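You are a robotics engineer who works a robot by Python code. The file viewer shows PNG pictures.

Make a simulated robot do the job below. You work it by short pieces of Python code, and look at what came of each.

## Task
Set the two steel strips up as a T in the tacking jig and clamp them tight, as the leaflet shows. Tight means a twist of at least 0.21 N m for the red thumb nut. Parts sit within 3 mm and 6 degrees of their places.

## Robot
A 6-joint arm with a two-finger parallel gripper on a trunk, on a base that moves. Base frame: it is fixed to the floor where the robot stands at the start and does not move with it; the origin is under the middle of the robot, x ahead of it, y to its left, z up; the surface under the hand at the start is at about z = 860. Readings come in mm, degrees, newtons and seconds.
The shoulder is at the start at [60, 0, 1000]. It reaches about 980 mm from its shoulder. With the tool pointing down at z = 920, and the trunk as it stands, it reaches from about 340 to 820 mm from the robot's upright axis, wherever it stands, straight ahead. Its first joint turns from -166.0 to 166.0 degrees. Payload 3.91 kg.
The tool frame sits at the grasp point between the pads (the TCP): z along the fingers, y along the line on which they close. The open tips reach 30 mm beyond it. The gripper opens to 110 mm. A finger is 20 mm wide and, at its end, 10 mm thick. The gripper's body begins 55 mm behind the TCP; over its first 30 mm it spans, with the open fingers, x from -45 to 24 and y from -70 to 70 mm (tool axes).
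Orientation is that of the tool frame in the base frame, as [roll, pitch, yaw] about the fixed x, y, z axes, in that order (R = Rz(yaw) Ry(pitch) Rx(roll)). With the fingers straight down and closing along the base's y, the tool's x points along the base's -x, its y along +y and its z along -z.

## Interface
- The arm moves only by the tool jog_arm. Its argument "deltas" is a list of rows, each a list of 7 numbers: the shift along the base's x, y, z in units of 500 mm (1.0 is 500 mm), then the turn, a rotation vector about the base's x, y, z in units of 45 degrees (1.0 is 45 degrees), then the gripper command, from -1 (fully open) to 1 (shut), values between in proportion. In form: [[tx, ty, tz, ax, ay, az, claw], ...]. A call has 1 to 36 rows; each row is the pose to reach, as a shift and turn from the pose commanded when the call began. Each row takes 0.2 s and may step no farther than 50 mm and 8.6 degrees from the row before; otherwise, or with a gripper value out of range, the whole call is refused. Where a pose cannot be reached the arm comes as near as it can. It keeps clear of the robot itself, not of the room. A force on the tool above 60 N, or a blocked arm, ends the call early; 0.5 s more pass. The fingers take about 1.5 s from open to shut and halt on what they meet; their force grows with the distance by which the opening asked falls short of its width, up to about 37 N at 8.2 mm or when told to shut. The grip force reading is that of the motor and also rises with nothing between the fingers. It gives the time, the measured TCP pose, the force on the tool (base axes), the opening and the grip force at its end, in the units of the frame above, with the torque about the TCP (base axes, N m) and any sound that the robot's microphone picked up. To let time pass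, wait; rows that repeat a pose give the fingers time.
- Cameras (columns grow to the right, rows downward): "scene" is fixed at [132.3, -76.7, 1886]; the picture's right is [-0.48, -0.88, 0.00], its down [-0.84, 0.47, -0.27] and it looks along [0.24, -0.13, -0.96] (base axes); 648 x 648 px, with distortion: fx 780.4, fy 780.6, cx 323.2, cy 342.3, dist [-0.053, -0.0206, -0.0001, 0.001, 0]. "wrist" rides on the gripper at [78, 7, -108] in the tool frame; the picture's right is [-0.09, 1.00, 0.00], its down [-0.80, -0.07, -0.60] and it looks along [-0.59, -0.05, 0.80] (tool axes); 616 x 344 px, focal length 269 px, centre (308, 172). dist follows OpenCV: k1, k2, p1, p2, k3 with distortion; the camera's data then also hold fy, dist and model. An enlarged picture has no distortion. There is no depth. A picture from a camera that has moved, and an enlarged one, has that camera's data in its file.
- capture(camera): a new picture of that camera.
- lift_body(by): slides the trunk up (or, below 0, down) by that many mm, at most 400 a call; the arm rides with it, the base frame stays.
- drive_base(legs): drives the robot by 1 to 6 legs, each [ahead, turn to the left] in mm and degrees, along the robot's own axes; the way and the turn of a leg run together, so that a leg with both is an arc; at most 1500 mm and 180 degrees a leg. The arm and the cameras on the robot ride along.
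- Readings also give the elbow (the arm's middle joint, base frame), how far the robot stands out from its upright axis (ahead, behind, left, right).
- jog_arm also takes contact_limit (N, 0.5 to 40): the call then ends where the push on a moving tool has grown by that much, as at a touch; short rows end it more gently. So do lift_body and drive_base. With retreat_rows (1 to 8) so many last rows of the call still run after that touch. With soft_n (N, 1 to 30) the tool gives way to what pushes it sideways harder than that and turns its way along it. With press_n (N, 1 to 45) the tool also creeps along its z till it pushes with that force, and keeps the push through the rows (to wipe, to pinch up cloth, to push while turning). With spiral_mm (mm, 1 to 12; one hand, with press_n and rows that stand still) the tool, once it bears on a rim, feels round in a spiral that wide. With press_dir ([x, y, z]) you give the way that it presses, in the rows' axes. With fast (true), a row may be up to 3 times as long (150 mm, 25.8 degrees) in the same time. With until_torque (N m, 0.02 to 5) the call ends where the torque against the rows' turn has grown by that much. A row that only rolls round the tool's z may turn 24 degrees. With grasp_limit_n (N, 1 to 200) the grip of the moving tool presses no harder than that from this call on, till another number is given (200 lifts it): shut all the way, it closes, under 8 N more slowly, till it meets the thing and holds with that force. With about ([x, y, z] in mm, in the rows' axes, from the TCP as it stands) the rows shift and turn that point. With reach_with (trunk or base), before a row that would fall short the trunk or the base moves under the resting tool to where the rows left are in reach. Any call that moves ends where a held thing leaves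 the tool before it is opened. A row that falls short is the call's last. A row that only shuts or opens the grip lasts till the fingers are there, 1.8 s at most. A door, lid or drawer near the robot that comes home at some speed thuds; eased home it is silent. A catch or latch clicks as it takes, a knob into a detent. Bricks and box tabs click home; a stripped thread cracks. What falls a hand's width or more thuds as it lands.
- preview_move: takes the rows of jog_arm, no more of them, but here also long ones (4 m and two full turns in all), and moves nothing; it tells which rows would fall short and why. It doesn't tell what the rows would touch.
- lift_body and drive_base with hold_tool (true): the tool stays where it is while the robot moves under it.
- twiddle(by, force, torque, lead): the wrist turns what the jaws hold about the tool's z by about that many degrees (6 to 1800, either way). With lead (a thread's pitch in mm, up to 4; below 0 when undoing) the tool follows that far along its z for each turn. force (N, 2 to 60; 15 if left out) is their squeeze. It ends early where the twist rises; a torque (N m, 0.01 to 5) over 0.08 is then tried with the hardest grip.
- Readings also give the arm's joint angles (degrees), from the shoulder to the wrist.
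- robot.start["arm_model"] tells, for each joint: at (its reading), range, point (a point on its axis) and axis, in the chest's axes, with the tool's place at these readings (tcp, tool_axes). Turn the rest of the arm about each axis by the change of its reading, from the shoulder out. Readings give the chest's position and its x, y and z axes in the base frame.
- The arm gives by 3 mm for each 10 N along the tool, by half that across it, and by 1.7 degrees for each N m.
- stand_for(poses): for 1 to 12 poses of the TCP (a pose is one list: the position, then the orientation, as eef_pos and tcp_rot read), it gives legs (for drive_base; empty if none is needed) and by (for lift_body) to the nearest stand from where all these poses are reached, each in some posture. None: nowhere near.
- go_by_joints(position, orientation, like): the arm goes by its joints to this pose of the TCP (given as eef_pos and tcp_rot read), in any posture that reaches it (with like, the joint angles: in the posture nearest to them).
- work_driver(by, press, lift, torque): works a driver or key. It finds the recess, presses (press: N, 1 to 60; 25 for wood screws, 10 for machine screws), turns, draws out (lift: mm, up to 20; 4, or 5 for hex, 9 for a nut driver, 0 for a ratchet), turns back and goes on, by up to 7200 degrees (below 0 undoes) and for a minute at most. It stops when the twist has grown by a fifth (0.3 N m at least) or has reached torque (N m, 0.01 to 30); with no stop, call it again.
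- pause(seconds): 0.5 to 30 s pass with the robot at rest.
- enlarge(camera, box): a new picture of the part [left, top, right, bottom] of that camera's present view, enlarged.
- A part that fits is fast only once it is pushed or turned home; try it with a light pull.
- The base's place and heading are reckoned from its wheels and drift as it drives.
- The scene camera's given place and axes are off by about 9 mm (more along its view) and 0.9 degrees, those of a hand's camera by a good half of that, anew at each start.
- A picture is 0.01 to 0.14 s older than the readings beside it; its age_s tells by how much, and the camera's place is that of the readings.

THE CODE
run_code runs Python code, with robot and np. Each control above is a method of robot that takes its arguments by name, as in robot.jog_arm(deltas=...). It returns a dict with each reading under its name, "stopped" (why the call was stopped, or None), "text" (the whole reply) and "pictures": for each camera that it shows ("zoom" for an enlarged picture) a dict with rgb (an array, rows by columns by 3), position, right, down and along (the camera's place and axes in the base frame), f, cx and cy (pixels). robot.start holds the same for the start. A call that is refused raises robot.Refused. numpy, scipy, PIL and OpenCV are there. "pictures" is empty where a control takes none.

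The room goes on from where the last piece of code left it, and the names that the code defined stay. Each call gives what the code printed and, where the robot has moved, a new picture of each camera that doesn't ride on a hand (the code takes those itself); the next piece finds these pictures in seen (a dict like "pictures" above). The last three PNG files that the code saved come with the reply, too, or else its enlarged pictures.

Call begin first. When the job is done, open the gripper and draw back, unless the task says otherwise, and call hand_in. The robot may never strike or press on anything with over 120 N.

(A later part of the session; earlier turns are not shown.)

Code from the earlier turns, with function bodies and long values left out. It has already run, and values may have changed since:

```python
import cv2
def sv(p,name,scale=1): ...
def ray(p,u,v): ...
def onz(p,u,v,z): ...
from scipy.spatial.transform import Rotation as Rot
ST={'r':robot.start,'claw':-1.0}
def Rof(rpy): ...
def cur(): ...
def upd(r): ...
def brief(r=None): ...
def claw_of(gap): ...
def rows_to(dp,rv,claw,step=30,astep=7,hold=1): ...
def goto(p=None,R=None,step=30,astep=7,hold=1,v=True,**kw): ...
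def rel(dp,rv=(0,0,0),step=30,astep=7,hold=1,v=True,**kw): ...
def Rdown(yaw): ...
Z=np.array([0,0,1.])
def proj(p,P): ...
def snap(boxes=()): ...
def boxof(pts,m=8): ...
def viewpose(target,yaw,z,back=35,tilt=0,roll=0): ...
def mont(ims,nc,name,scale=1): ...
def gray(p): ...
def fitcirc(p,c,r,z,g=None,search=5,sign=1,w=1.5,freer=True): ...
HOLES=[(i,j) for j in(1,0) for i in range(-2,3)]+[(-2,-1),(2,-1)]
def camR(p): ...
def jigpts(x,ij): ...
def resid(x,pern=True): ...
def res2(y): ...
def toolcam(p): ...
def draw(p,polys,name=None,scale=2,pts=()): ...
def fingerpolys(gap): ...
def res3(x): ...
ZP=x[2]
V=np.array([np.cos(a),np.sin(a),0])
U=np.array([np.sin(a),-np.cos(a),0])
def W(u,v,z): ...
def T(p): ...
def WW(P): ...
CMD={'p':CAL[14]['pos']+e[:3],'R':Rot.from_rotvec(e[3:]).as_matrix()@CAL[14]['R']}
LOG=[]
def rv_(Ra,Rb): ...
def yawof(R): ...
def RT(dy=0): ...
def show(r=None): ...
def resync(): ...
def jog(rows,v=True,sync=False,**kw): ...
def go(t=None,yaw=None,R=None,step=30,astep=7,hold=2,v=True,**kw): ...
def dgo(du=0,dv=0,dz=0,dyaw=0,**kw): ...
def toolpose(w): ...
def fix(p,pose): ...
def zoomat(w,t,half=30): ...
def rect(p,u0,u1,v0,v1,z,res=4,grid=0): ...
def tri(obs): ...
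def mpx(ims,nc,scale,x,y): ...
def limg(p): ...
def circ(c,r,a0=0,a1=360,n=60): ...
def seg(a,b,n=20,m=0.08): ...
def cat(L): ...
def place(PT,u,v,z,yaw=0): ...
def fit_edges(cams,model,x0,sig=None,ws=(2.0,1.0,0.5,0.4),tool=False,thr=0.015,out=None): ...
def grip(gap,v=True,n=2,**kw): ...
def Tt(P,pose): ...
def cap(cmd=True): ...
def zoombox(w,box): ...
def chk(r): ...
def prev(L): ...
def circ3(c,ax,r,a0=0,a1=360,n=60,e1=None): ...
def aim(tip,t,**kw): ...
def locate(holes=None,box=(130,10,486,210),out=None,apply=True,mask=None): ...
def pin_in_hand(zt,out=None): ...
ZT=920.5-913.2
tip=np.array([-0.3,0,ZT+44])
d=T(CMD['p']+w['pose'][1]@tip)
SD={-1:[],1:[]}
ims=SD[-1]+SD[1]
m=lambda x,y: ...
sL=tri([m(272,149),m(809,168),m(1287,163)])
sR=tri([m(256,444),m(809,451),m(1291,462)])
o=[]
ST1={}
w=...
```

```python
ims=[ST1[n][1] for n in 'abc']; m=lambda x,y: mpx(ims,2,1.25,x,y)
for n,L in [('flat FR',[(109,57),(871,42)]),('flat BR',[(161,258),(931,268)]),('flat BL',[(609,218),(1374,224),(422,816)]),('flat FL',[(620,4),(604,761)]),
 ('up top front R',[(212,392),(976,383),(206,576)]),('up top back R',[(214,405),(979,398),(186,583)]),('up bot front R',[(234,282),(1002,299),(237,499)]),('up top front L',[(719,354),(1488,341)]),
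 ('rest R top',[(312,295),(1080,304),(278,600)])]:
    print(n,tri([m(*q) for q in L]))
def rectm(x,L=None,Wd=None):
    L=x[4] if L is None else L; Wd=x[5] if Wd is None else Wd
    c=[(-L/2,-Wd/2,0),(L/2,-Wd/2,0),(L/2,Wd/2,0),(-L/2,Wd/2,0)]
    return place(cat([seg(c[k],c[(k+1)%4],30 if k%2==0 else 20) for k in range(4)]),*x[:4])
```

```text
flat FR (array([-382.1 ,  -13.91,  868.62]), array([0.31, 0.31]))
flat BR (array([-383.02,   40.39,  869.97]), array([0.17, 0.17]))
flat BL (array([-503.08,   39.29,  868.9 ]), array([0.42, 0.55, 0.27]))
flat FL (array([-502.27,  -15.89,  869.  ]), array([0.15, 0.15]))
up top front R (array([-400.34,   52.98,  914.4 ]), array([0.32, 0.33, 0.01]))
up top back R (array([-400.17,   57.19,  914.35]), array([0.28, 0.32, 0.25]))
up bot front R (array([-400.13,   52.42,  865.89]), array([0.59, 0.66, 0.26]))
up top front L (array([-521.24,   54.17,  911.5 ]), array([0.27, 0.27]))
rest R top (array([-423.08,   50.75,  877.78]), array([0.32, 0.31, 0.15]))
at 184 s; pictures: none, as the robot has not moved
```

```python
def recttool(p,x,y0,y1,z0,z1,res=8,grid=5):
    p=toolcam(p); ys=np.arange(y0,y1,1/res)+.5/res; zs=np.arange(z0,z1,1/res)+.5/res; yy,zz=np.meshgrid(ys,zs)
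    q=proj(p,np.stack([np.full(yy.size,x),yy.ravel(),zz.ravel()],1)).astype(np.float32)
    im=cv2.remap(p['rgb'],q[:,0].reshape(yy.shape)-0.5,q[:,1].reshape(yy.shape)-0.5,cv2.INTER_CUBIC); im=(255*(im/255.)**0.7).astype(np.uint8)
    for y in np.arange(y0,y1,grid):
        cv2.putText(im,'%g'%y,(int((y-y0)*res)-8,12),0,0.35,(0,255,0))
        for z_ in np.arange(z0,z1,grid): cv2.circle(im,(int((y-y0)*res),int((z_-z0)*res)),1,(0,255,0),-1)
    for z_ in np.arange(z0,z1,grid): cv2.putText(im,'%g'%z_,(2,int((z_-z0)*res)+4),0,0.35,(0,255,0))
    return im
chk(go((-430,-20,985),0)); grip(30)
w=cap(); zf=zoombox(w,[200,110,420,240]); sv(recttool(zf,10,-50,50,-50,40),'b.png')
grip(110)
FR={}
for n,t,yw in [('a',(-440,-75,975),0),('b',(-410,-50,975),70)]:
    chk(go(t,yw,hold=3)); w=cap(); FR[n]=[w,zoomat(w,(-450,-50,872),50)]
mont([FR[n][1] for n in 'ab']+[rect(FR[n][1],-525,-371,-95,-9,872,4,10) for n in 'ab'],2,'a.png',1.25)
```

```text
t=186.6 at=[-429.5  -19.7  984.5] yaw=-0.1 d=[ 0.5  0.3 -0.5] dr=[-0.  -0.2 -0.1] F=[-0.1 -0.1  0.1] T=[ 0.01  0.01 -0.01] gap=109.9 gf=0.1 stop=None 
t=188.2 at=[-429.7  -19.5  985. ] yaw=-0.1 d=[0.3 0.5 0. ] dr=[-0.  -0.2 -0.1] F=[-0. -0.  0.] T=[ 0.02 -0.01  0.05] gap=30.1 gf=0.0 stop=None 
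t=189.8 at=[-429.8  -20.   984.3] yaw=-0.1 d=[ 0.2  0.  -0.7] dr=[ 0.1 -0.1 -0.1] F=[-0.2  0.  -0.2] T=[-0.02  0.01  0.03] gap=109.7 gf=0.1 stop=None 
t=190.9 at=[-439.9  -75.   974.7] yaw=-0.1 d=[ 0.1 -0.  -0.3] dr=[ 0.2 -0.1 -0.1] F=[-0.2 -0.3  0.1] T=[-0.03  0.02  0.  ] gap=109.7 gf=0.0 stop=None 
t=193.8 at=[-409.4  -49.8  973.9] yaw=69.9 d=[ 0.6  0.2 -1.1] dr=[ 0.  -0.  -0.1] F=[0.1 0.2 0.1] T=[-0.01 -0.04  0.01] gap=109.7 gf=0.0 stop=None
at 194 s; pictures: scene, b.png, a.png
```

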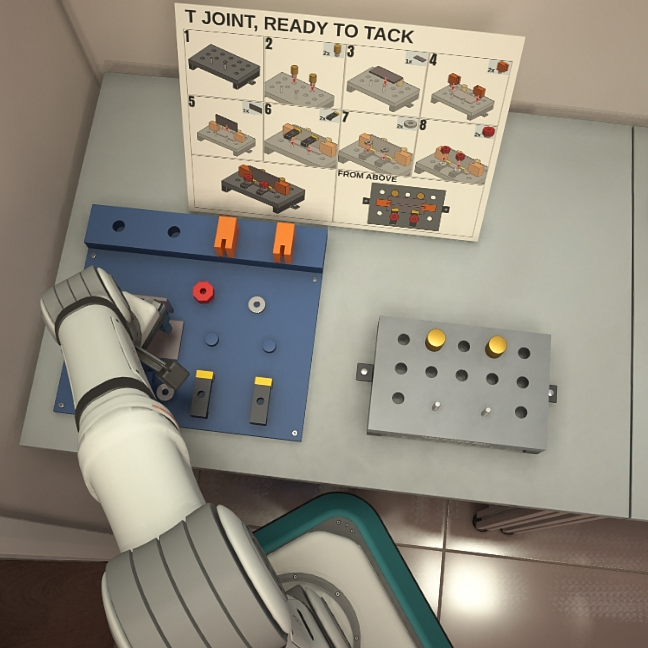

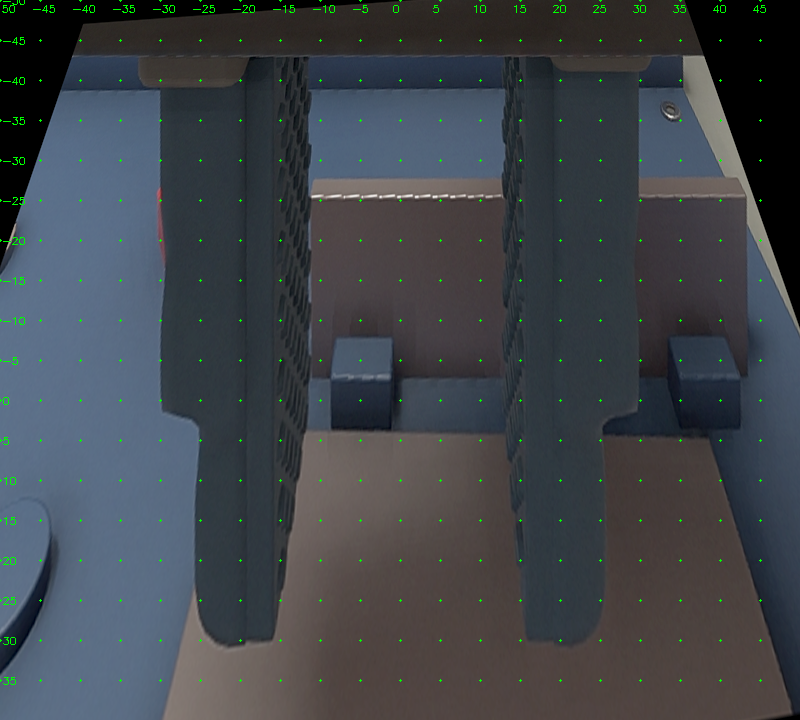

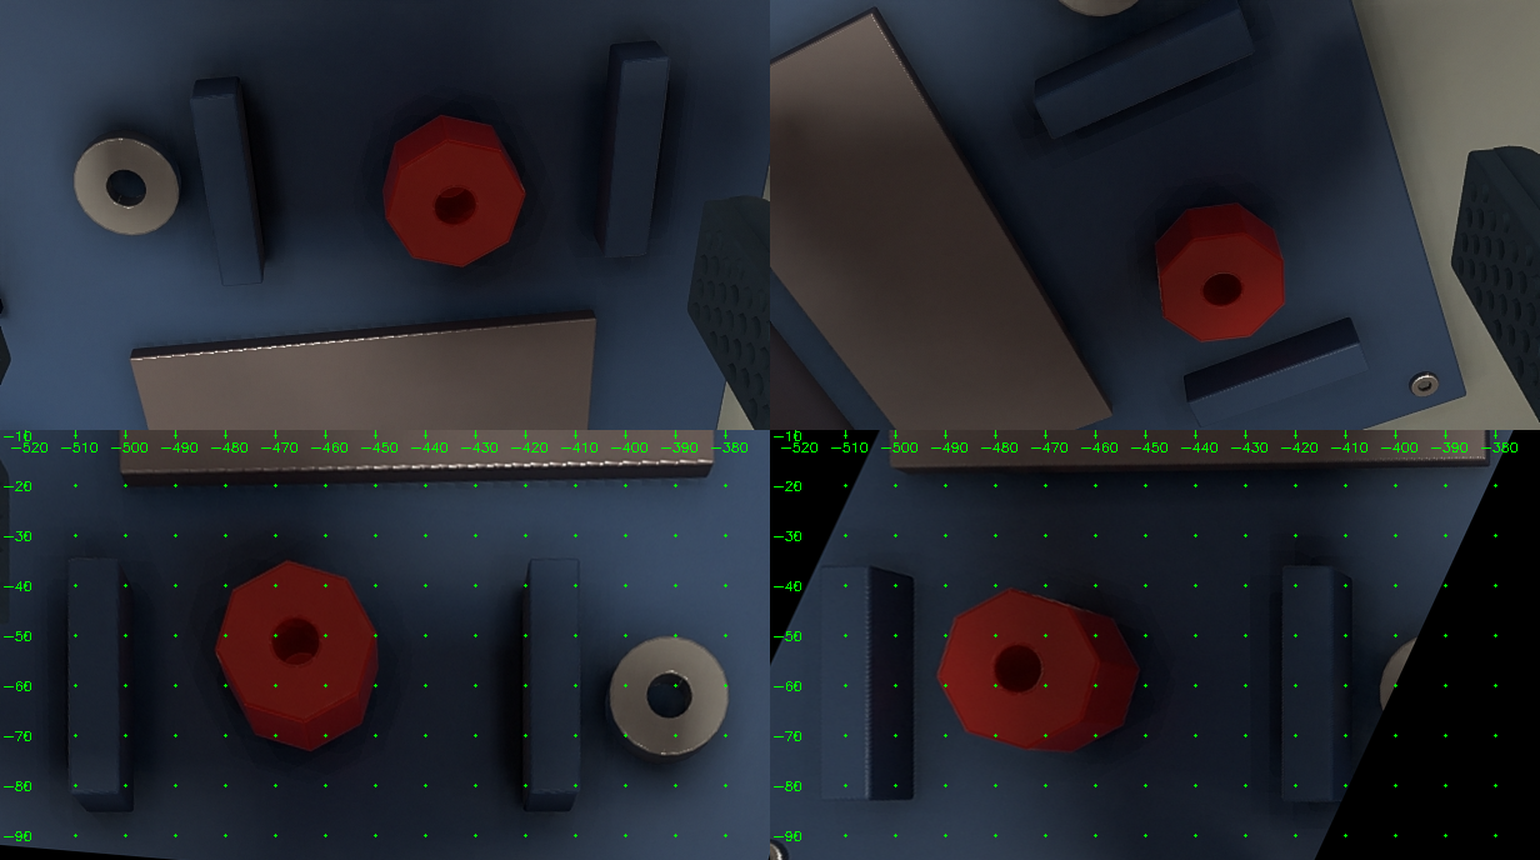

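```python
o=[]
xf=fit_edges([ST1['a'][1],ST1['b'][1],ST1['c'][1],FR['a'][1],FR['b'][1]],rectm,[-442.6,12.5,869,0.8,120,55],ws=(1.5,1,.6,.5),out=o); print(xf)
XF=xf[0]
grip(70)
chk(go((-387.3,XF[1]+0.8,960),90+XF[3],hold=3)); print(ST['r']['joint angles'])
chk(go((-387.3,XF[1]+0.8,948),hold=3))
w=cap(); z=zoomat(w,(-410,15,875),55)
xf2=fit_edges([z],lambda x:rectm([x[0],x[1],XF[2],x[2]],XF[4],XF[5]),[XF[0],XF[1],XF[3]],ws=(1.5,1,.6,.5),out=o); print(xf2)
mont([o[0],o[2],o[3],o[5]],2,'a.png')
```

```text
(array([-442.725,   12.443,  869.52 ,    0.78 ,  119.968,   55.165]), np.float64(0.44))
t=195.0 at=[-409.5  -49.7  973.7] yaw=69.9 d=[ 0.5  0.3 -1.3] dr=[ 0.  -0.  -0.1] F=[-0. -0.  0.] T=[-0.02  0.04 -0.01] gap=70.0 gf=0.0 stop=None 
t=196.3 at=[-387.    12.9  959.3] yaw=90.6 d=[ 0.3 -0.3 -0.7] dr=[ 0.2  0.  -0.1] F=[0.7 0.8 0.1] T=[-0.02  0.01 -0.01] gap=70.0 gf=0.1 stop=None 
[5.9, 12.3, 0.0, 119.3, 0.0, 48.1, -60.8]
t=197.2 at=[-387.4   12.9  947. ] yaw=90.6 d=[-0.1 -0.4 -1. ] dr=[ 0.2  0.  -0.1] F=[-0.   0.2  0. ] T=[ 0.    0.03 -0.04] gap=70.0 gf=0.1 stop=None 
(array([-442.077,   12.887,    1.054]), np.float64(0.48))
at 197 s; pictures: scene, a.png
```

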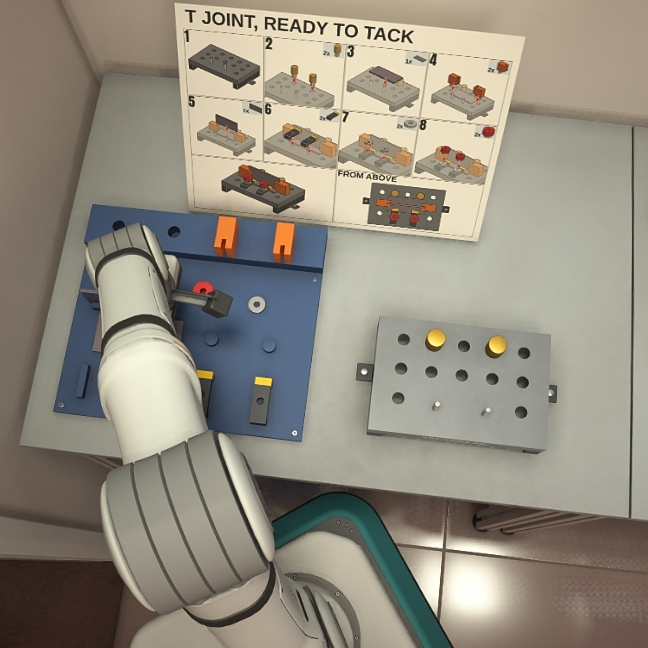

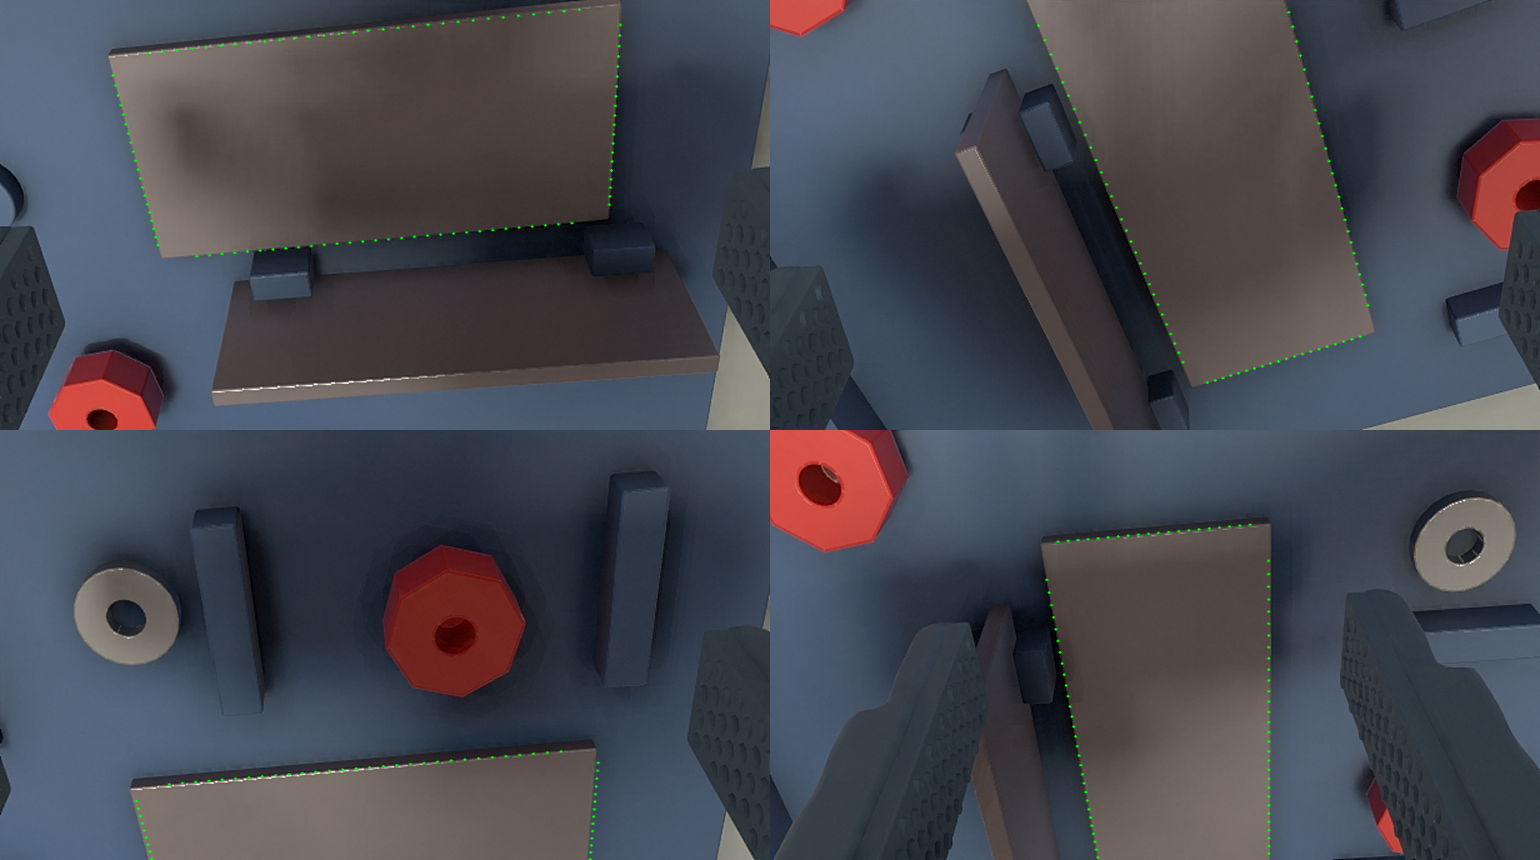

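```python
grip(65)
chk(go((-386.7,13.6,902),step=5,contact_limit=3))
w=cap(); z1=zoomat(w,(-392,15,880),45)
p0=T(CMD['p']); r=go((-386.7,13.6,892),step=0.6,contact_limit=2.5); print(r['text'].split('\n')[0])
w=cap(); z2=zoomat(w,(-392,15,880),45); o=[]
print(fit_edges([z1],lambda x:rectm([x[0],x[1],XF[2],x[2]],XF[4],XF[5]),[XF[0],XF[1],XF[3]],ws=(1.5,1,.6,.5),out=o))
print(fit_edges([z2],lambda x:rectm([x[0],x[1],XF[2],x[2]],XF[4],XF[5]),[XF[0],XF[1],XF[3]],ws=(1.5,1,.6,.5),out=o))
mont(o,2,'a.png')
```

```text
t=198.2 at=[-387.4   12.9  949.6] yaw=91.1 d=[-0.1 -0.4  1.6] dr=[0.2 0.2 0.4] F=[-0.1  0.2 -0.1] T=[-0.05  0.01 -0.01] gap=65.2 gf=0.1 stop=None 
t=200.8 at=[-385.    12.5  901.3] yaw=91.1 d=[ 1.7 -1.1 -0.7] dr=[0.2 0.2 0.4] F=[ 0.  -0.4 -0.1] T=[-0.01  0.02 -0.05] gap=65.2 gf=0.0 stop=None 
t=203.4 at=[-387.1   13.9  895.9] yaw=91.1 d=[0. 0. 0.] dr=[0. 0. 0.] F=[0.3 0.6 0.5] T=[-0.01 -0.01  0.  ] gap=65.5 gf=0.0 stop=stopped in row 10: the force on the tool changed by as much as was asked; the commanded pose now lies on the row's line, as far along as the tool got stopped in row 10: the force on the tool changed by as much as was asked; the commanded pose now lies on the row's line, as far along as the tool got
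clock: 203.4
(array([-443.226,   12.61 ,    0.961]), np.float64(0.4))
(array([-441.854,   12.682,    0.961]), np.float64(0.42))
at 203 s; pictures: scene, a.png
```

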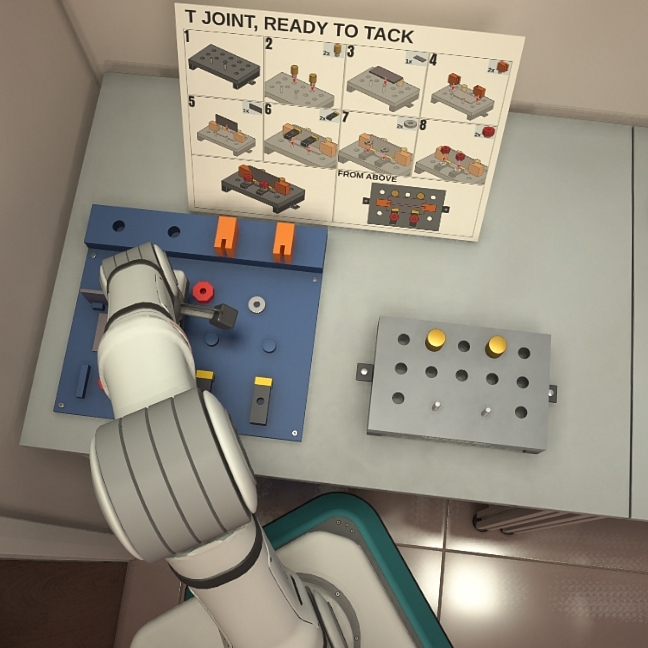

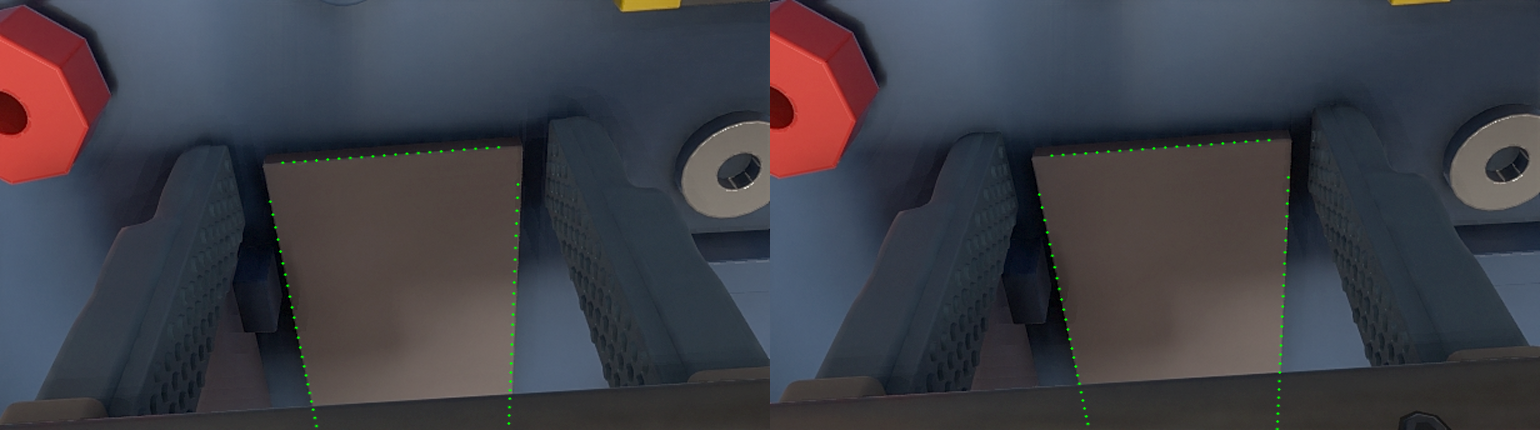

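```python
def jog(rows,v=True,sync=False,**kw):
    r=upd(robot.jog_arm(deltas=rows,**kw)); l=np.array(rows[-1]); d=l[:3]*500
    if r['stopped'] and "row's line" in r['stopped'] and np.linalg.norm(d)>0.5 and np.linalg.norm(l[3:6])*45<1:
        s=np.clip((cur()[0]-CMD['p'])@d/(d@d),0,1); CMD['p']=CMD['p']+s*d; CMD['R']=Rot.from_rotvec(np.radians(s*l[3:6]*45)).as_matrix()@CMD['R']
    elif r['stopped'] or sync: resync()
    else:
        CMD['p']=CMD['p']+d; CMD['R']=Rot.from_rotvec(np.radians(l[3:6]*45)).as_matrix()@CMD['R']
        LOG.append(np.r_[T(CMD['p']),T(cur()[0])-T(CMD['p']),rv_(cur()[1],CMD['R'])])
    if v: show(r)
    return r
def show(r=None):
    r=r or ST['r']; p,R=cur()
    known=('clock','eef_pos','tcp_rot','contact_force','ft_torque','finger_gap','finger_force','joint angles','elbow','trunk travel','robot x','stands out','chest','joints allow','mean force')
    ex=[l for l in r['text'].split('\n') if not l.startswith(known) and l!=r['stopped']]
    F=np.array(r.get('mean force',r['contact_force'])); Tq=np.array(r['ft_torque']); M=np.stack([U,V,Z])
    print(f"t={r['clock']} at={T(p).round(1)} yaw={yawof(R):.1f} d={(M@(p-CMD['p'])).round(1)} dr={(M@rv_(R,CMD['R'])).round(1)} F={(M@F).round(1)} T={(M@Tq).round(2)} gap={r['finger_gap']} gf={r['finger_force']}",('STOP '+r['stopped']) if r['stopped'] else '',' | '.join(ex))
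CMD['p']=W(-386.5,13.6,896.1); CMD['R']=RT(90+XF[3])
dgo(dz=0.5)
grip(0)
chk(dgo(dv=-8.5,step=1.5,contact_limit=8))
grip(65)
chk(dgo(dz=55,step=8))
w=cap(); z=zoomat(w,(-410,10,875),55); o=[]
xf2=fit_edges([z],lambda x:rectm([x[0],x[1],XF[2],x[2]],XF[4],XF[5]),[XF[0],XF[1]-8.5,XF[3]],ws=(3,1.5,1,.6,.5),out=o); print(xf2)
mont(o,2,'a.png')
```

```text
t=204.0 at=[-387.5   15.1  896.8] yaw=91.1 d=[-1.   1.5  0.2] dr=[0.2 0.2 0.4] F=[-0.   0.1  0.3] T=[ 0.   -0.04 -0.01] gap=65.6 gf=0.1  
t=205.2 at=[-387.7   15.3  896.6] yaw=91.1 d=[-1.2  1.7  0. ] dr=[0.2 0.2 0.4] F=[0.  0.1 0.2] T=[-0.02  0.05  0.06] gap=54.8 gf=36.2  
t=207.0 at=[-386.2    4.7  896.8] yaw=91.0 d=[ 0.3 -0.4  0.2] dr=[0.2 0.3 0.3] F=[-0.3  0.6  0.7] T=[ 0.01  0.04 -0.05] gap=54.8 gf=37.3  
t=208.0 at=[-386.3    4.5  896.6] yaw=91.0 d=[ 0.2 -0.6  0. ] dr=[0.2 0.1 0.3] F=[0.  0.4 0.1] T=[ 0.01 -0.02  0.01] gap=65.2 gf=0.0  
t=209.9 at=[-386.5    4.4  951.7] yaw=91.0 d=[ 0.  -0.7  0.1] dr=[0.3 0.1 0.3] F=[ 0.2 -0.3  0. ] T=[0.01 0.02 0.01] gap=65.2 gf=0.0  
(array([-441.401,    4.503,    1.146]), np.float64(0.68))
at 210 s; pictures: scene, a.png
```

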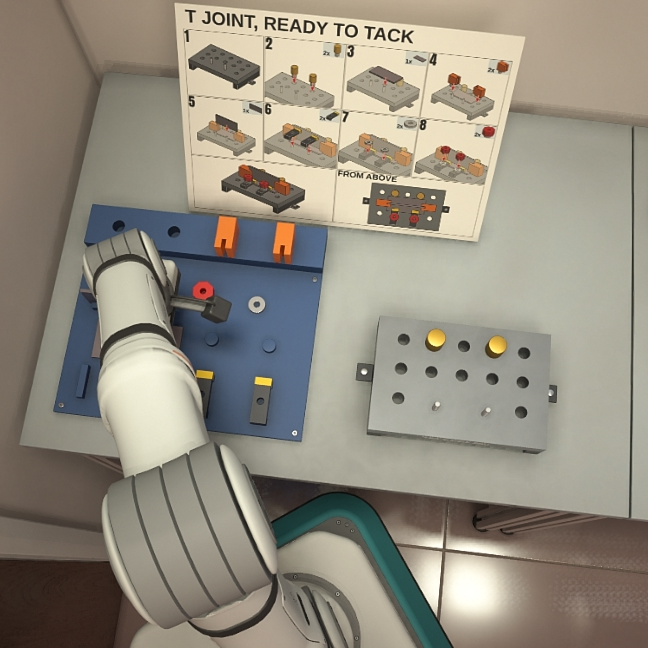

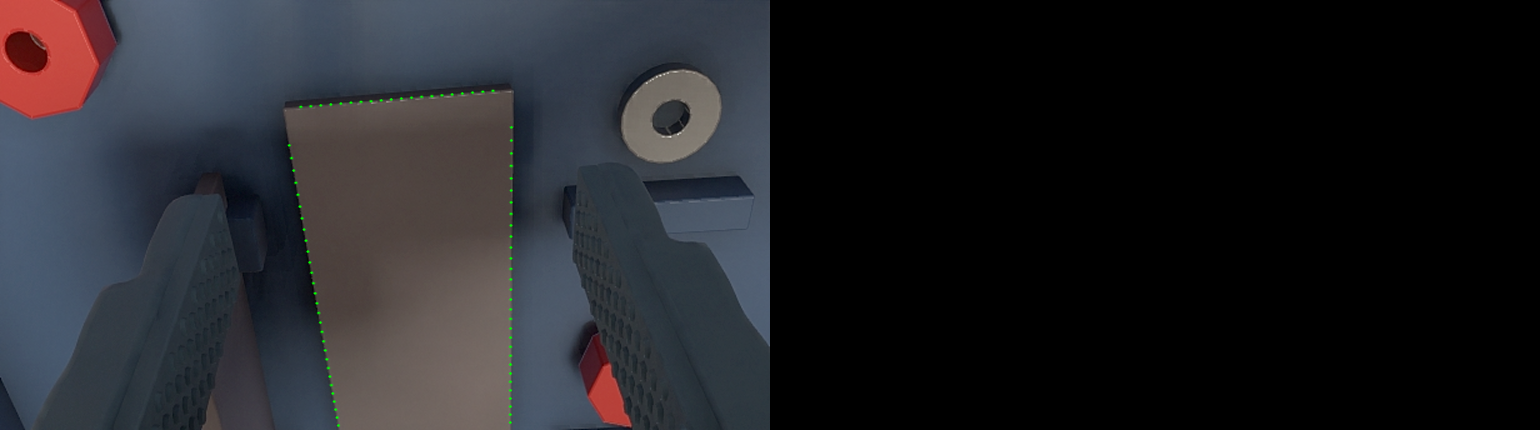

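```python
grip(61)
chk(go((-442,4.5,952),91.0,step=15,hold=3))
w=cap(); z=zoomat(w,(-435,10,875),55); o=[]
xf2=fit_edges([z],lambda x:rectm([x[0],x[1],XF[2],x[2]],XF[4],XF[5]),[-442,4.5,1.1],ws=(2,1,.6,.5),out=o); print(xf2)
chk(go((xf2[0][0],xf2[0][1],900),step=4,contact_limit=3))
r=dgo(dz=-6,step=0.5,contact_limit=2.5)
w=cap(); z=zoomat(w,(-430,5,875),50)
print(fit_edges([z],lambda x:rectm([x[0],x[1],XF[2],x[2]],XF[4],XF[5]),[-442,4.5,1.1],ws=(2,1,.6,.5),out=o))
mont(o,2,'a.png')
```

```text
t=210.7 at=[-386.6    4.5  951.4] yaw=91.0 d=[-0.1 -0.6 -0.2] dr=[0.2 0.1 0.3] F=[-0.  -0.  -0.3] T=[-0.   -0.03 -0.02] gap=61.0 gf=0.0  
t=212.4 at=[-441.5    4.   953.2] yaw=91.0 d=[ 0.5 -0.5  1.2] dr=[0.2 0.1 0. ] F=[-0.1  0.   0.1] T=[ 0.02 -0.01  0.05] gap=61.0 gf=0.0  
(array([-441.761,    4.334,    0.919]), np.float64(0.53))
t=215.8 at=[-442.1    4.1  899.1] yaw=91.0 d=[-0.3 -0.3 -0.9] dr=[0.2 0.1 0. ] F=[-0.1 -0.3 -0. ] T=[0.01 0.02 0.02] gap=61.0 gf=0.1  
t=218.7 at=[-441.9    3.5  896.2] yaw=91.0 d=[-0.2 -0.8  0. ] dr=[0.2 0.1 0. ] F=[0.  0.  1.5] T=[-0.07 -0.02  0.01] gap=61.0 gf=0.0 STOP stopped in row 12: the force on the tool changed by as much as was asked; the commanded pose now lies on the row's line, as far along as the tool got 
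(array([-441.462,    3.964,    1.226]), np.float64(0.55))
at 219 s; pictures: scene, a.png
```

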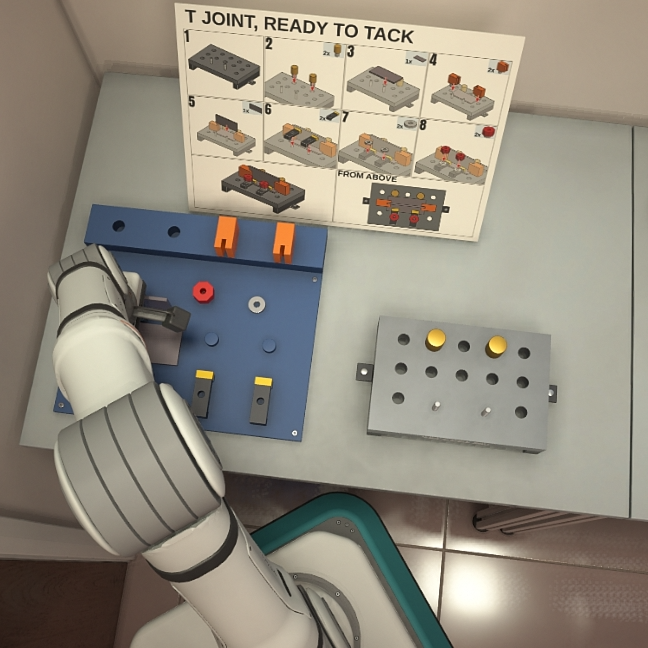

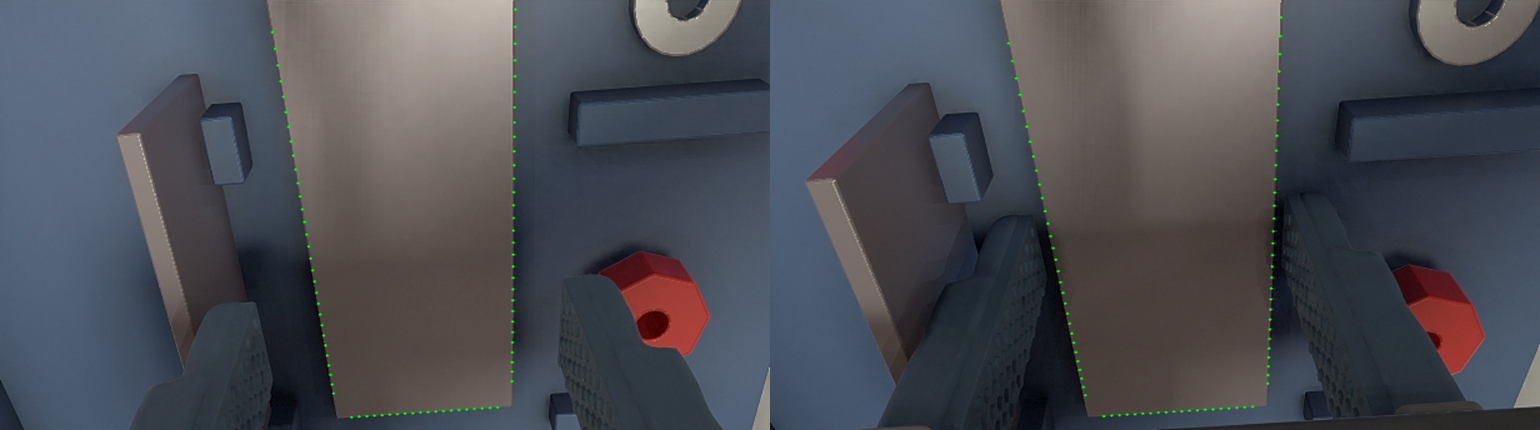

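```python
dgo(dz=0.6); grip(0)
def flat_in_hand(x0=None,out=None):
    w=cap(); z=zoombox(w,[100,0,516,232])
    def md(x):
        P,Tn=rectm([0,0,0,x[3]],120,55); R=Rot.from_euler('y',x[4],degrees=True).as_matrix(); return P@R.T+x[:3],Tn@R.T
    x,inl=fit_edges([z],md,x0 if x0 is not None else [0,0,27,0,0],sig=[3,1,2,1,1],tool=True,ws=(2,1,.6,.5),out=out); print('flat in hand',x,inl,'gap',ST['r']['finger_gap']); return x
o=[]; xh=flat_in_hand(out=o)
chk(dgo(dz=4,step=1.5)); xh=flat_in_hand(xh)
chk(dgo(dz=16,step=4,contact_limit=6)); xh=flat_in_hand(xh)
chk(dgo(dz=40,step=6,contact_limit=6)); xh=flat_in_hand(xh,out=o)
mont(o,2,'a.png')
```

```text
t=219.3 at=[-442.6    4.9  897.4] yaw=91.0 d=[-0.8  0.6  0.6] dr=[0.2 0.1 0. ] F=[-0.1  0.3  0.3] T=[ 0.01 -0.01 -0.03] gap=61.0 gf=0.0  
t=220.3 at=[-442.7    4.9  897.3] yaw=91.0 d=[-0.9  0.5  0.5] dr=[0.2 0.1 0. ] F=[ 0.2 -0.2  0.3] T=[-0.04  0.14  0.04] gap=55.0 gf=37.1  
flat in hand [ 0.78  -0.049 26.849  0.261  0.224] 0.8 gap 55.0
t=221.4 at=[-442.5    5.4  898.5] yaw=91.0 d=[-0.7  1.  -2.3] dr=[0.2 0.1 0. ] F=[-0.3 -0.  -2.7] T=[-0.02 -0.03  0.  ] gap=55.0 gf=36.7  
flat in hand [ 0.749 -0.064 26.83   0.271  0.259] 0.77 gap 55.0
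t=222.8 at=[-442.9    5.8  916.1] yaw=91.0 d=[-1.1  1.5 -0.7] dr=[0.2 0.1 0. ] F=[ 0.5 -0.1 -2.4] T=[0.   0.   0.01] gap=55.0 gf=36.8  
flat in hand [ 0.608  0.073 26.906 -0.1    0.438] 0.76 gap 55.0
t=225.0 at=[-442.8    4.8  955.5] yaw=91.0 d=[-1.1  0.4 -1.3] dr=[0.2 0.1 0. ] F=[-0.  -0.1 -2.6] T=[ 0.01 -0.    0.  ] gap=55.0 gf=37.1  
flat in hand [ 0.595 -0.011 26.947 -0.145  0.489] 0.84 gap 55.0
at 225 s; pictures: scene, a.png
```

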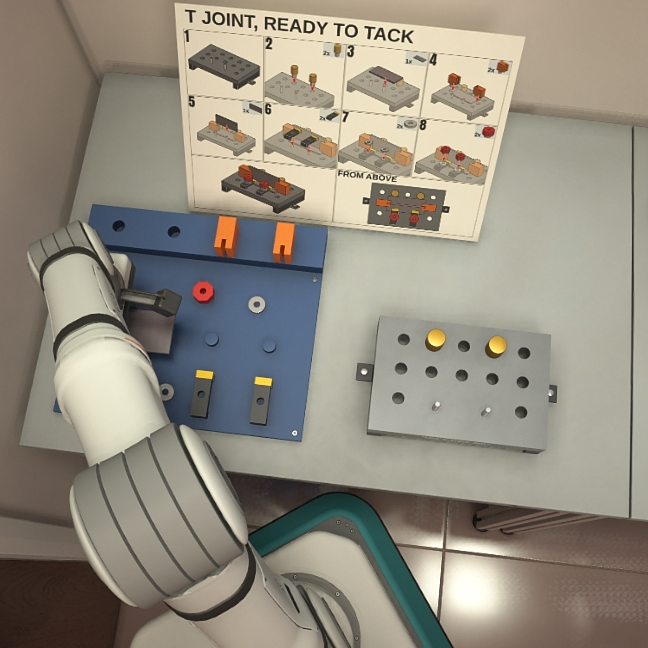

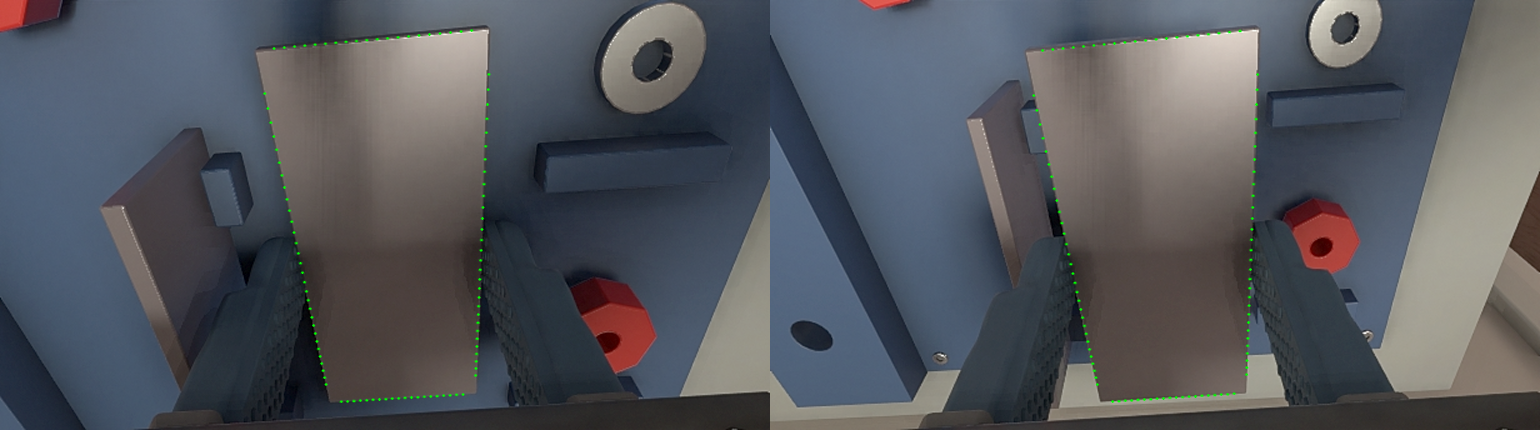

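```python
FEAT={('h',i,j):circ([40*i,40*j,0],8,n=36) for i,j in HOLES}
for s_ in(-1,1):
    FEAT[('s',s_)]=circ([32*s_,-48,932-ZP],3,n=20); FEAT[('p',s_)]=circ([40*s_,40,929.6-ZP],11.7,n=40)
def locate(box=(130,10,486,210),out=None,apply=True,skip=(),ws=(2.5,1.5,.7,.4)):
    w=cap(); z=zoombox(w,list(box)); p=T(w['pose'][0])
    base=cat([v for k,v in FEAT.items() if k not in skip])
    def model(x): return place((base[0]-[p[0],p[1],0],base[1]),p[0]+x[0],p[1]+x[1],ZP+x[2],x[3])
    x,inl=fit_edges([z],model,[0,0,0,0],sig=[2,2,2,0.3],ws=ws,out=out)
    print('locate: true-CMD',(-x[:3]).round(2),'yaw err',(-x[3]).round(2),'inl',inl)
    if apply: CMD['p']=CMD['p']-x[0]*U-x[1]*V-x[2]*Z
    pose=(w['pose'][0]-x[0]*U-x[1]*V-x[2]*Z, Rot.from_euler('z',-x[3],degrees=True).as_matrix()@w['pose'][1])
    return -x,fix(w,pose),fix(z,pose)
chk(go((-300,0,957),90.5,step=12)); flat_in_hand(xh)
chk(go((-190,-2,972),90,step=12)); 
chk(go((0,-2,972),90,step=12)); o=[]; xh=flat_in_hand(xh,out=o)
for k in [('h',-1,0),('h',0,0),('h',1,0)]: FEAT.pop(k)
e,w,z=locate(box=(100,0,516,232),out=o,skip=[('h',-2,0)])
mont(o,2,'a.png')
```

```text
t=227.9 at=[-299.2   -0.2  957. ] yaw=90.5 d=[ 0.8 -0.2  0. ] dr=[0.2 0.1 0. ] F=[ 0.3  0.4 -2.5] T=[-0.02 -0.02 -0.04] gap=55.0 gf=36.7  
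flat in hand [ 0.581 -0.027 26.901 -0.175  0.433] 0.85 gap 55.0
t=230.6 at=[-190.9   -1.1  970.9] yaw=90.0 d=[-0.9  0.9 -1.1] dr=[ 0.2 -0.3  0. ] F=[ 0.4 -0.  -2.9] T=[ 0.02  0.02 -0.02] gap=55.0 gf=36.9  
t=234.7 at=[ -1.3  -1.4 973.1] yaw=90.0 d=[-1.3  0.6  1.1] dr=[ 0.2 -0.3  0. ] F=[-0.  -0.2 -2.5] T=[-0.    0.02 -0.01] gap=55.0 gf=36.6  
flat in hand [ 0.612 -0.023 26.567 -0.264  0.538] 0.77 gap 55.0
locate: true-CMD [-0.43 -0.76  0.38] yaw err 0.0 inl 0.36
at 235 s; pictures: scene, a.png
```

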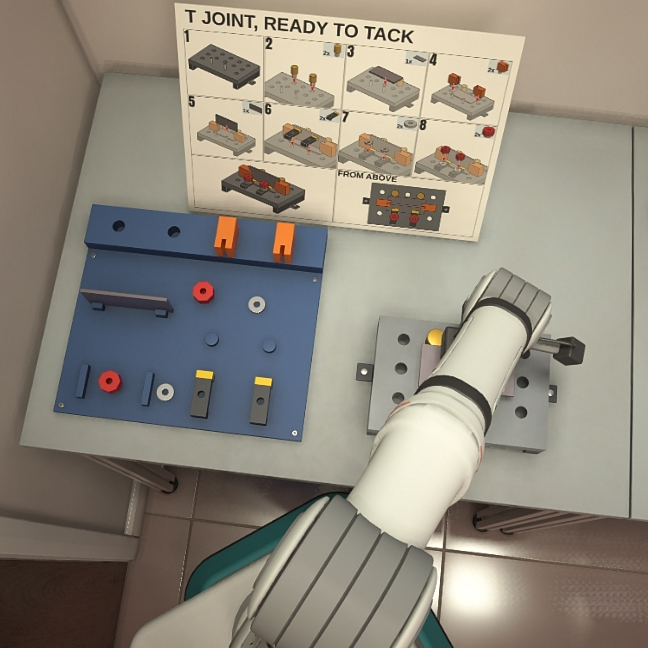

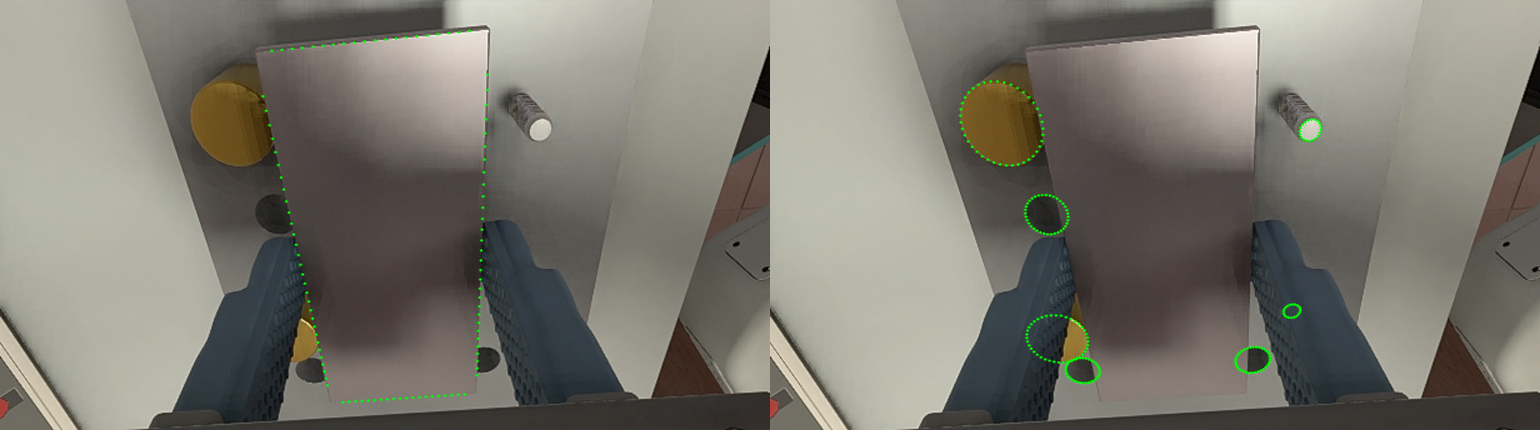

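```python
chk(go((-0.6,-2,945),90,step=4,contact_limit=4))
chk(go((-0.6,-2,937),90,step=2,contact_limit=3))
o=[]; e,w,z=locate(box=(100,0,516,232),out=o,skip=[('h',-2,0),('s',-1),('p',-1)])
r=go((-0.6,2.0,936.5),step=0.4,contact_limit=2.0)
e,w,z=locate(box=(100,0,516,232),out=o,skip=[('h',-2,0),('s',-1),('p',-1)]); print(T(CMD['p']))
mont(o,2,'a.png')
```

```text
t=236.7 at=[ -0.5  -0.4 943.7] yaw=90.0 d=[ 0.1  1.6 -1.3] dr=[ 0.2 -0.3  0. ] F=[-0.2  0.1 -3. ] T=[-0.01  0.01 -0.04] gap=55.0 gf=36.8  
t=238.1 at=[  1.   -0.3 935.2] yaw=90.0 d=[ 1.6  1.7 -1.8] dr=[ 0.2 -0.3  0. ] F=[ 0.2 -0.1 -3.1] T=[-0.01  0.03  0.  ] gap=55.0 gf=37.2  
locate: true-CMD [ 0.77  1.59 -0.52] yaw err -0.18 inl 0.29
t=240.3 at=[ -0.6   0.9 936.9] yaw=90.2 d=[-0.3 -0.1  0.4] dr=[ 0.2 -0.3  0.2] F=[-0.   0.6 -3.1] T=[0.01 0.01 0.03] gap=55.0 gf=36.8 STOP stopped in row 8: the force on the tool changed by as much as was asked; the commanded pose now lies on the row's line, as far along as the tool got 
locate: true-CMD [-0.94 -0.57 -0.08] yaw err -0.15 inl 0.25
[ -1.229   0.467 936.41 ]
at 240 s; pictures: scene, a.png
```

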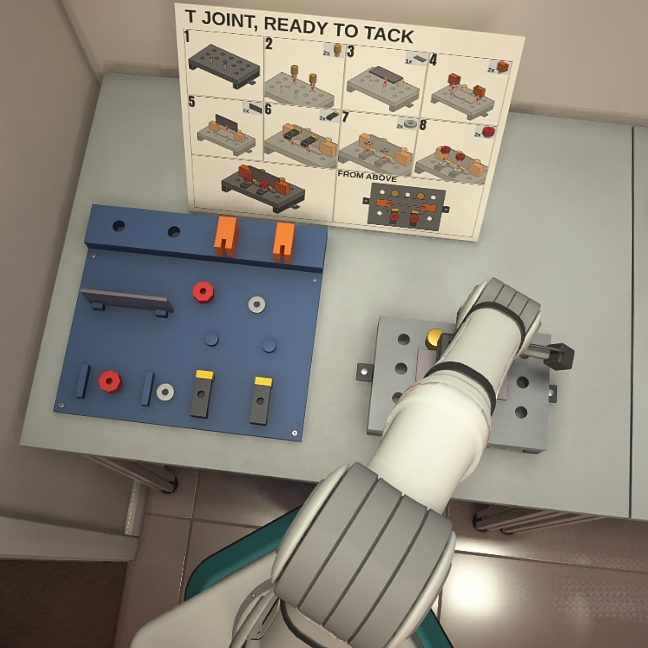

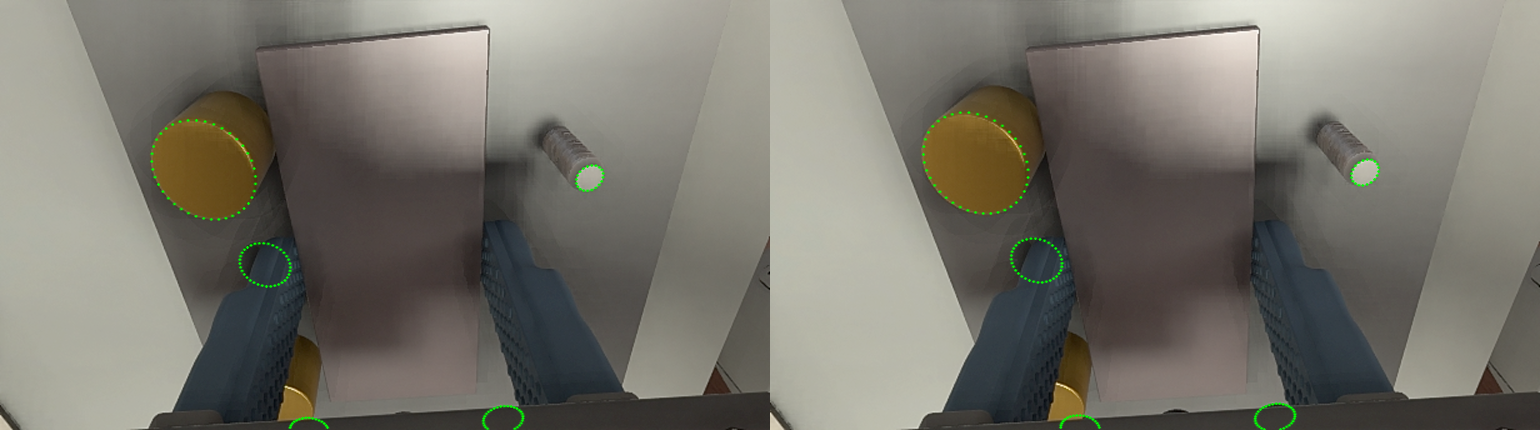

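```python
r=dgo(du=0.3,dz=-3.5,step=0.4,contact_limit=4)
grip(66)
chk(dgo(dz=45,step=8)); grip(110)
chk(go((0,-20,995),0,hold=3))
o=[]; e,w,z=locate(out=o); z1=zoomat(w,(0,0,908),45)
xj=fit_edges([z1],lambda x:rectm(x,120,55),[0,0.5,ZP+4,0],sig=[3,3,0.2,2],ws=(2,1,.6,.5),out=o); print(xj)
mont(o,2,'a.png')
```

```text
t=242.3 at=[ -0.6   0.9 936.5] yaw=90.0 d=[0.6 0.5 0.1] dr=[ 0.2 -0.2  0. ] F=[ 0.5 -1.1 -1.8] T=[-0.01  0.03  0.02] gap=55.0 gf=37.4 STOP stopped in row 7: the force on the tool changed by as much as was asked; the commanded pose now lies on the row's line, as far along as the tool got 
t=243.0 at=[ -0.6   1.1 936.4] yaw=90.0 d=[ 0.6  0.6 -0. ] dr=[ 0.2 -0.2  0. ] F=[ 0.2  0.1 -0.5] T=[ 0.05 -0.01  0.  ] gap=66.0 gf=0.0  
t=244.7 at=[ -1.6   0.2 981.5] yaw=90.0 d=[-0.4 -0.2  0.1] dr=[ 0.3 -0.2  0. ] F=[ 0.3  0.2 -0. ] T=[-0.02  0.01  0.01] gap=66.0 gf=0.1  
t=246.1 at=[ -1.6   0.2 981. ] yaw=90.0 d=[-0.4 -0.2 -0.4] dr=[ 0.2 -0.2  0. ] F=[ 0.  -0.2 -0.1] T=[-0.02 -0.    0.04] gap=109.6 gf=0.0  
t=249.4 at=[  1.  -21.3 994.5] yaw=0.1 d=[ 1.  -1.3 -0.5] dr=[ 0.  -0.2  0.1] F=[ 0.1 -0.2 -0.3] T=[ 0.02 -0.01 -0.03] gap=109.6 gf=0.0  
locate: true-CMD [ 0.48 -0.31 -0.37] yaw err -0.0 inl 0.81
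(array([ -0.188,   0.373, 908.802,   0.126]), np.float64(0.68))
at 249 s; pictures: scene, a.png
```

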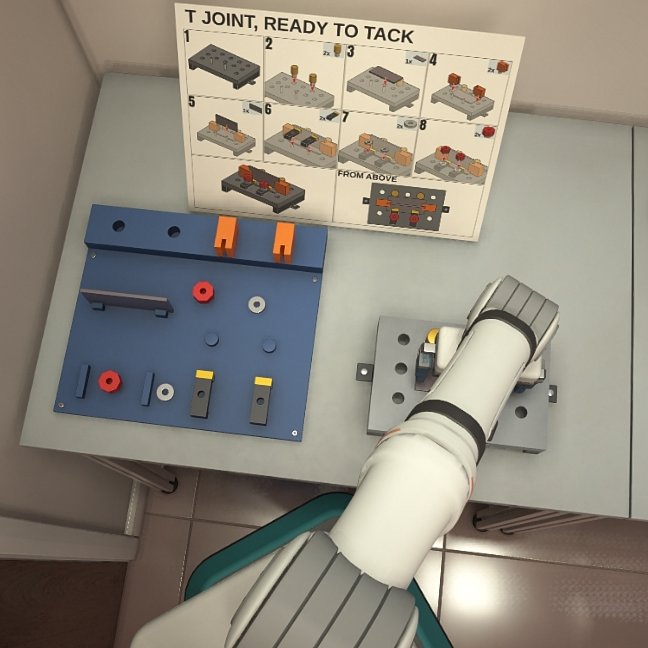

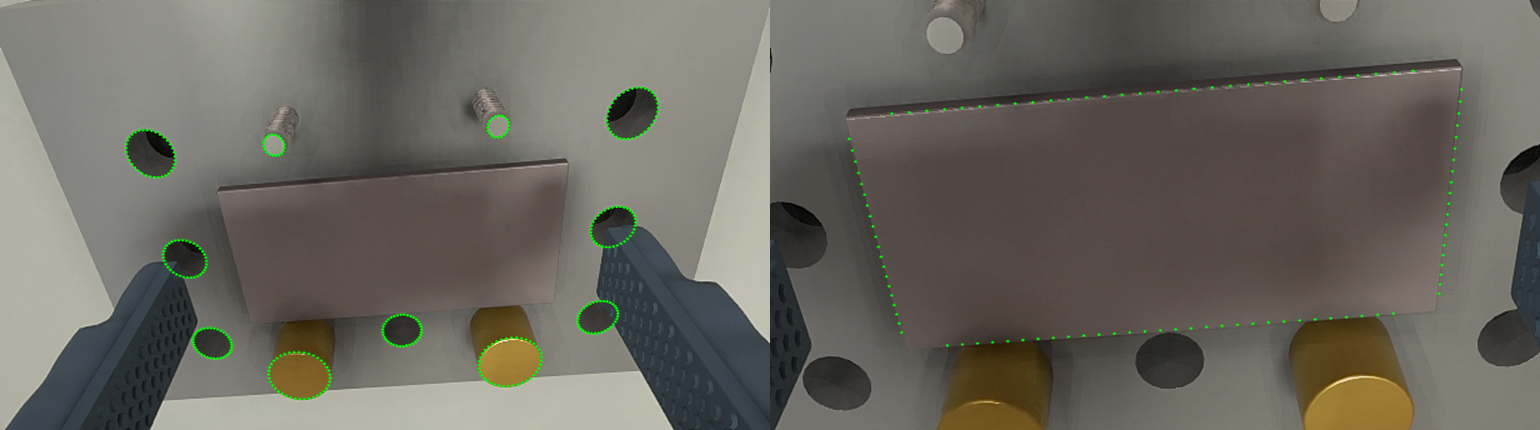

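```python
FV=[]
for t,yw in [((-295,140,990),0),((-270,150,995),75),((-320,150,995),-75)]:
    chk(go(t,yw,hold=3)); w=cap(); FV.append([zoomat(w,(-335,153,910),32),zoomat(w,(-255,153,910),32)])
mont(sum(FV,[]),2,'a.png',1.25)
```

```text
t=252.5 at=[-295.6  141.2  989.3] yaw=0.2 d=[-0.6  1.2 -0.7] dr=[ 0.  -0.2  0.2] F=[-0.6  0.3 -0. ] T=[0.03 0.02 0.02] gap=109.6 gf=0.2  
t=255.4 at=[-270.8  150.3  995.2] yaw=74.9 d=[-0.8  0.3  0.2] dr=[ 0.1 -0.5 -0.1] F=[ 0.1 -0.  -0.4] T=[ 0.01  0.02 -0.01] gap=109.6 gf=0.1  
t=260.5 at=[-321.5  150.9  995.2] yaw=-74.8 d=[-1.5  0.9  0.2] dr=[-0.4  0.1  0.2] F=[-0.4  0.3 -0.3] T=[0.02 0.   0.  ] gap=109.6 gf=0.0
at 261 s; pictures: scene, a.png
```

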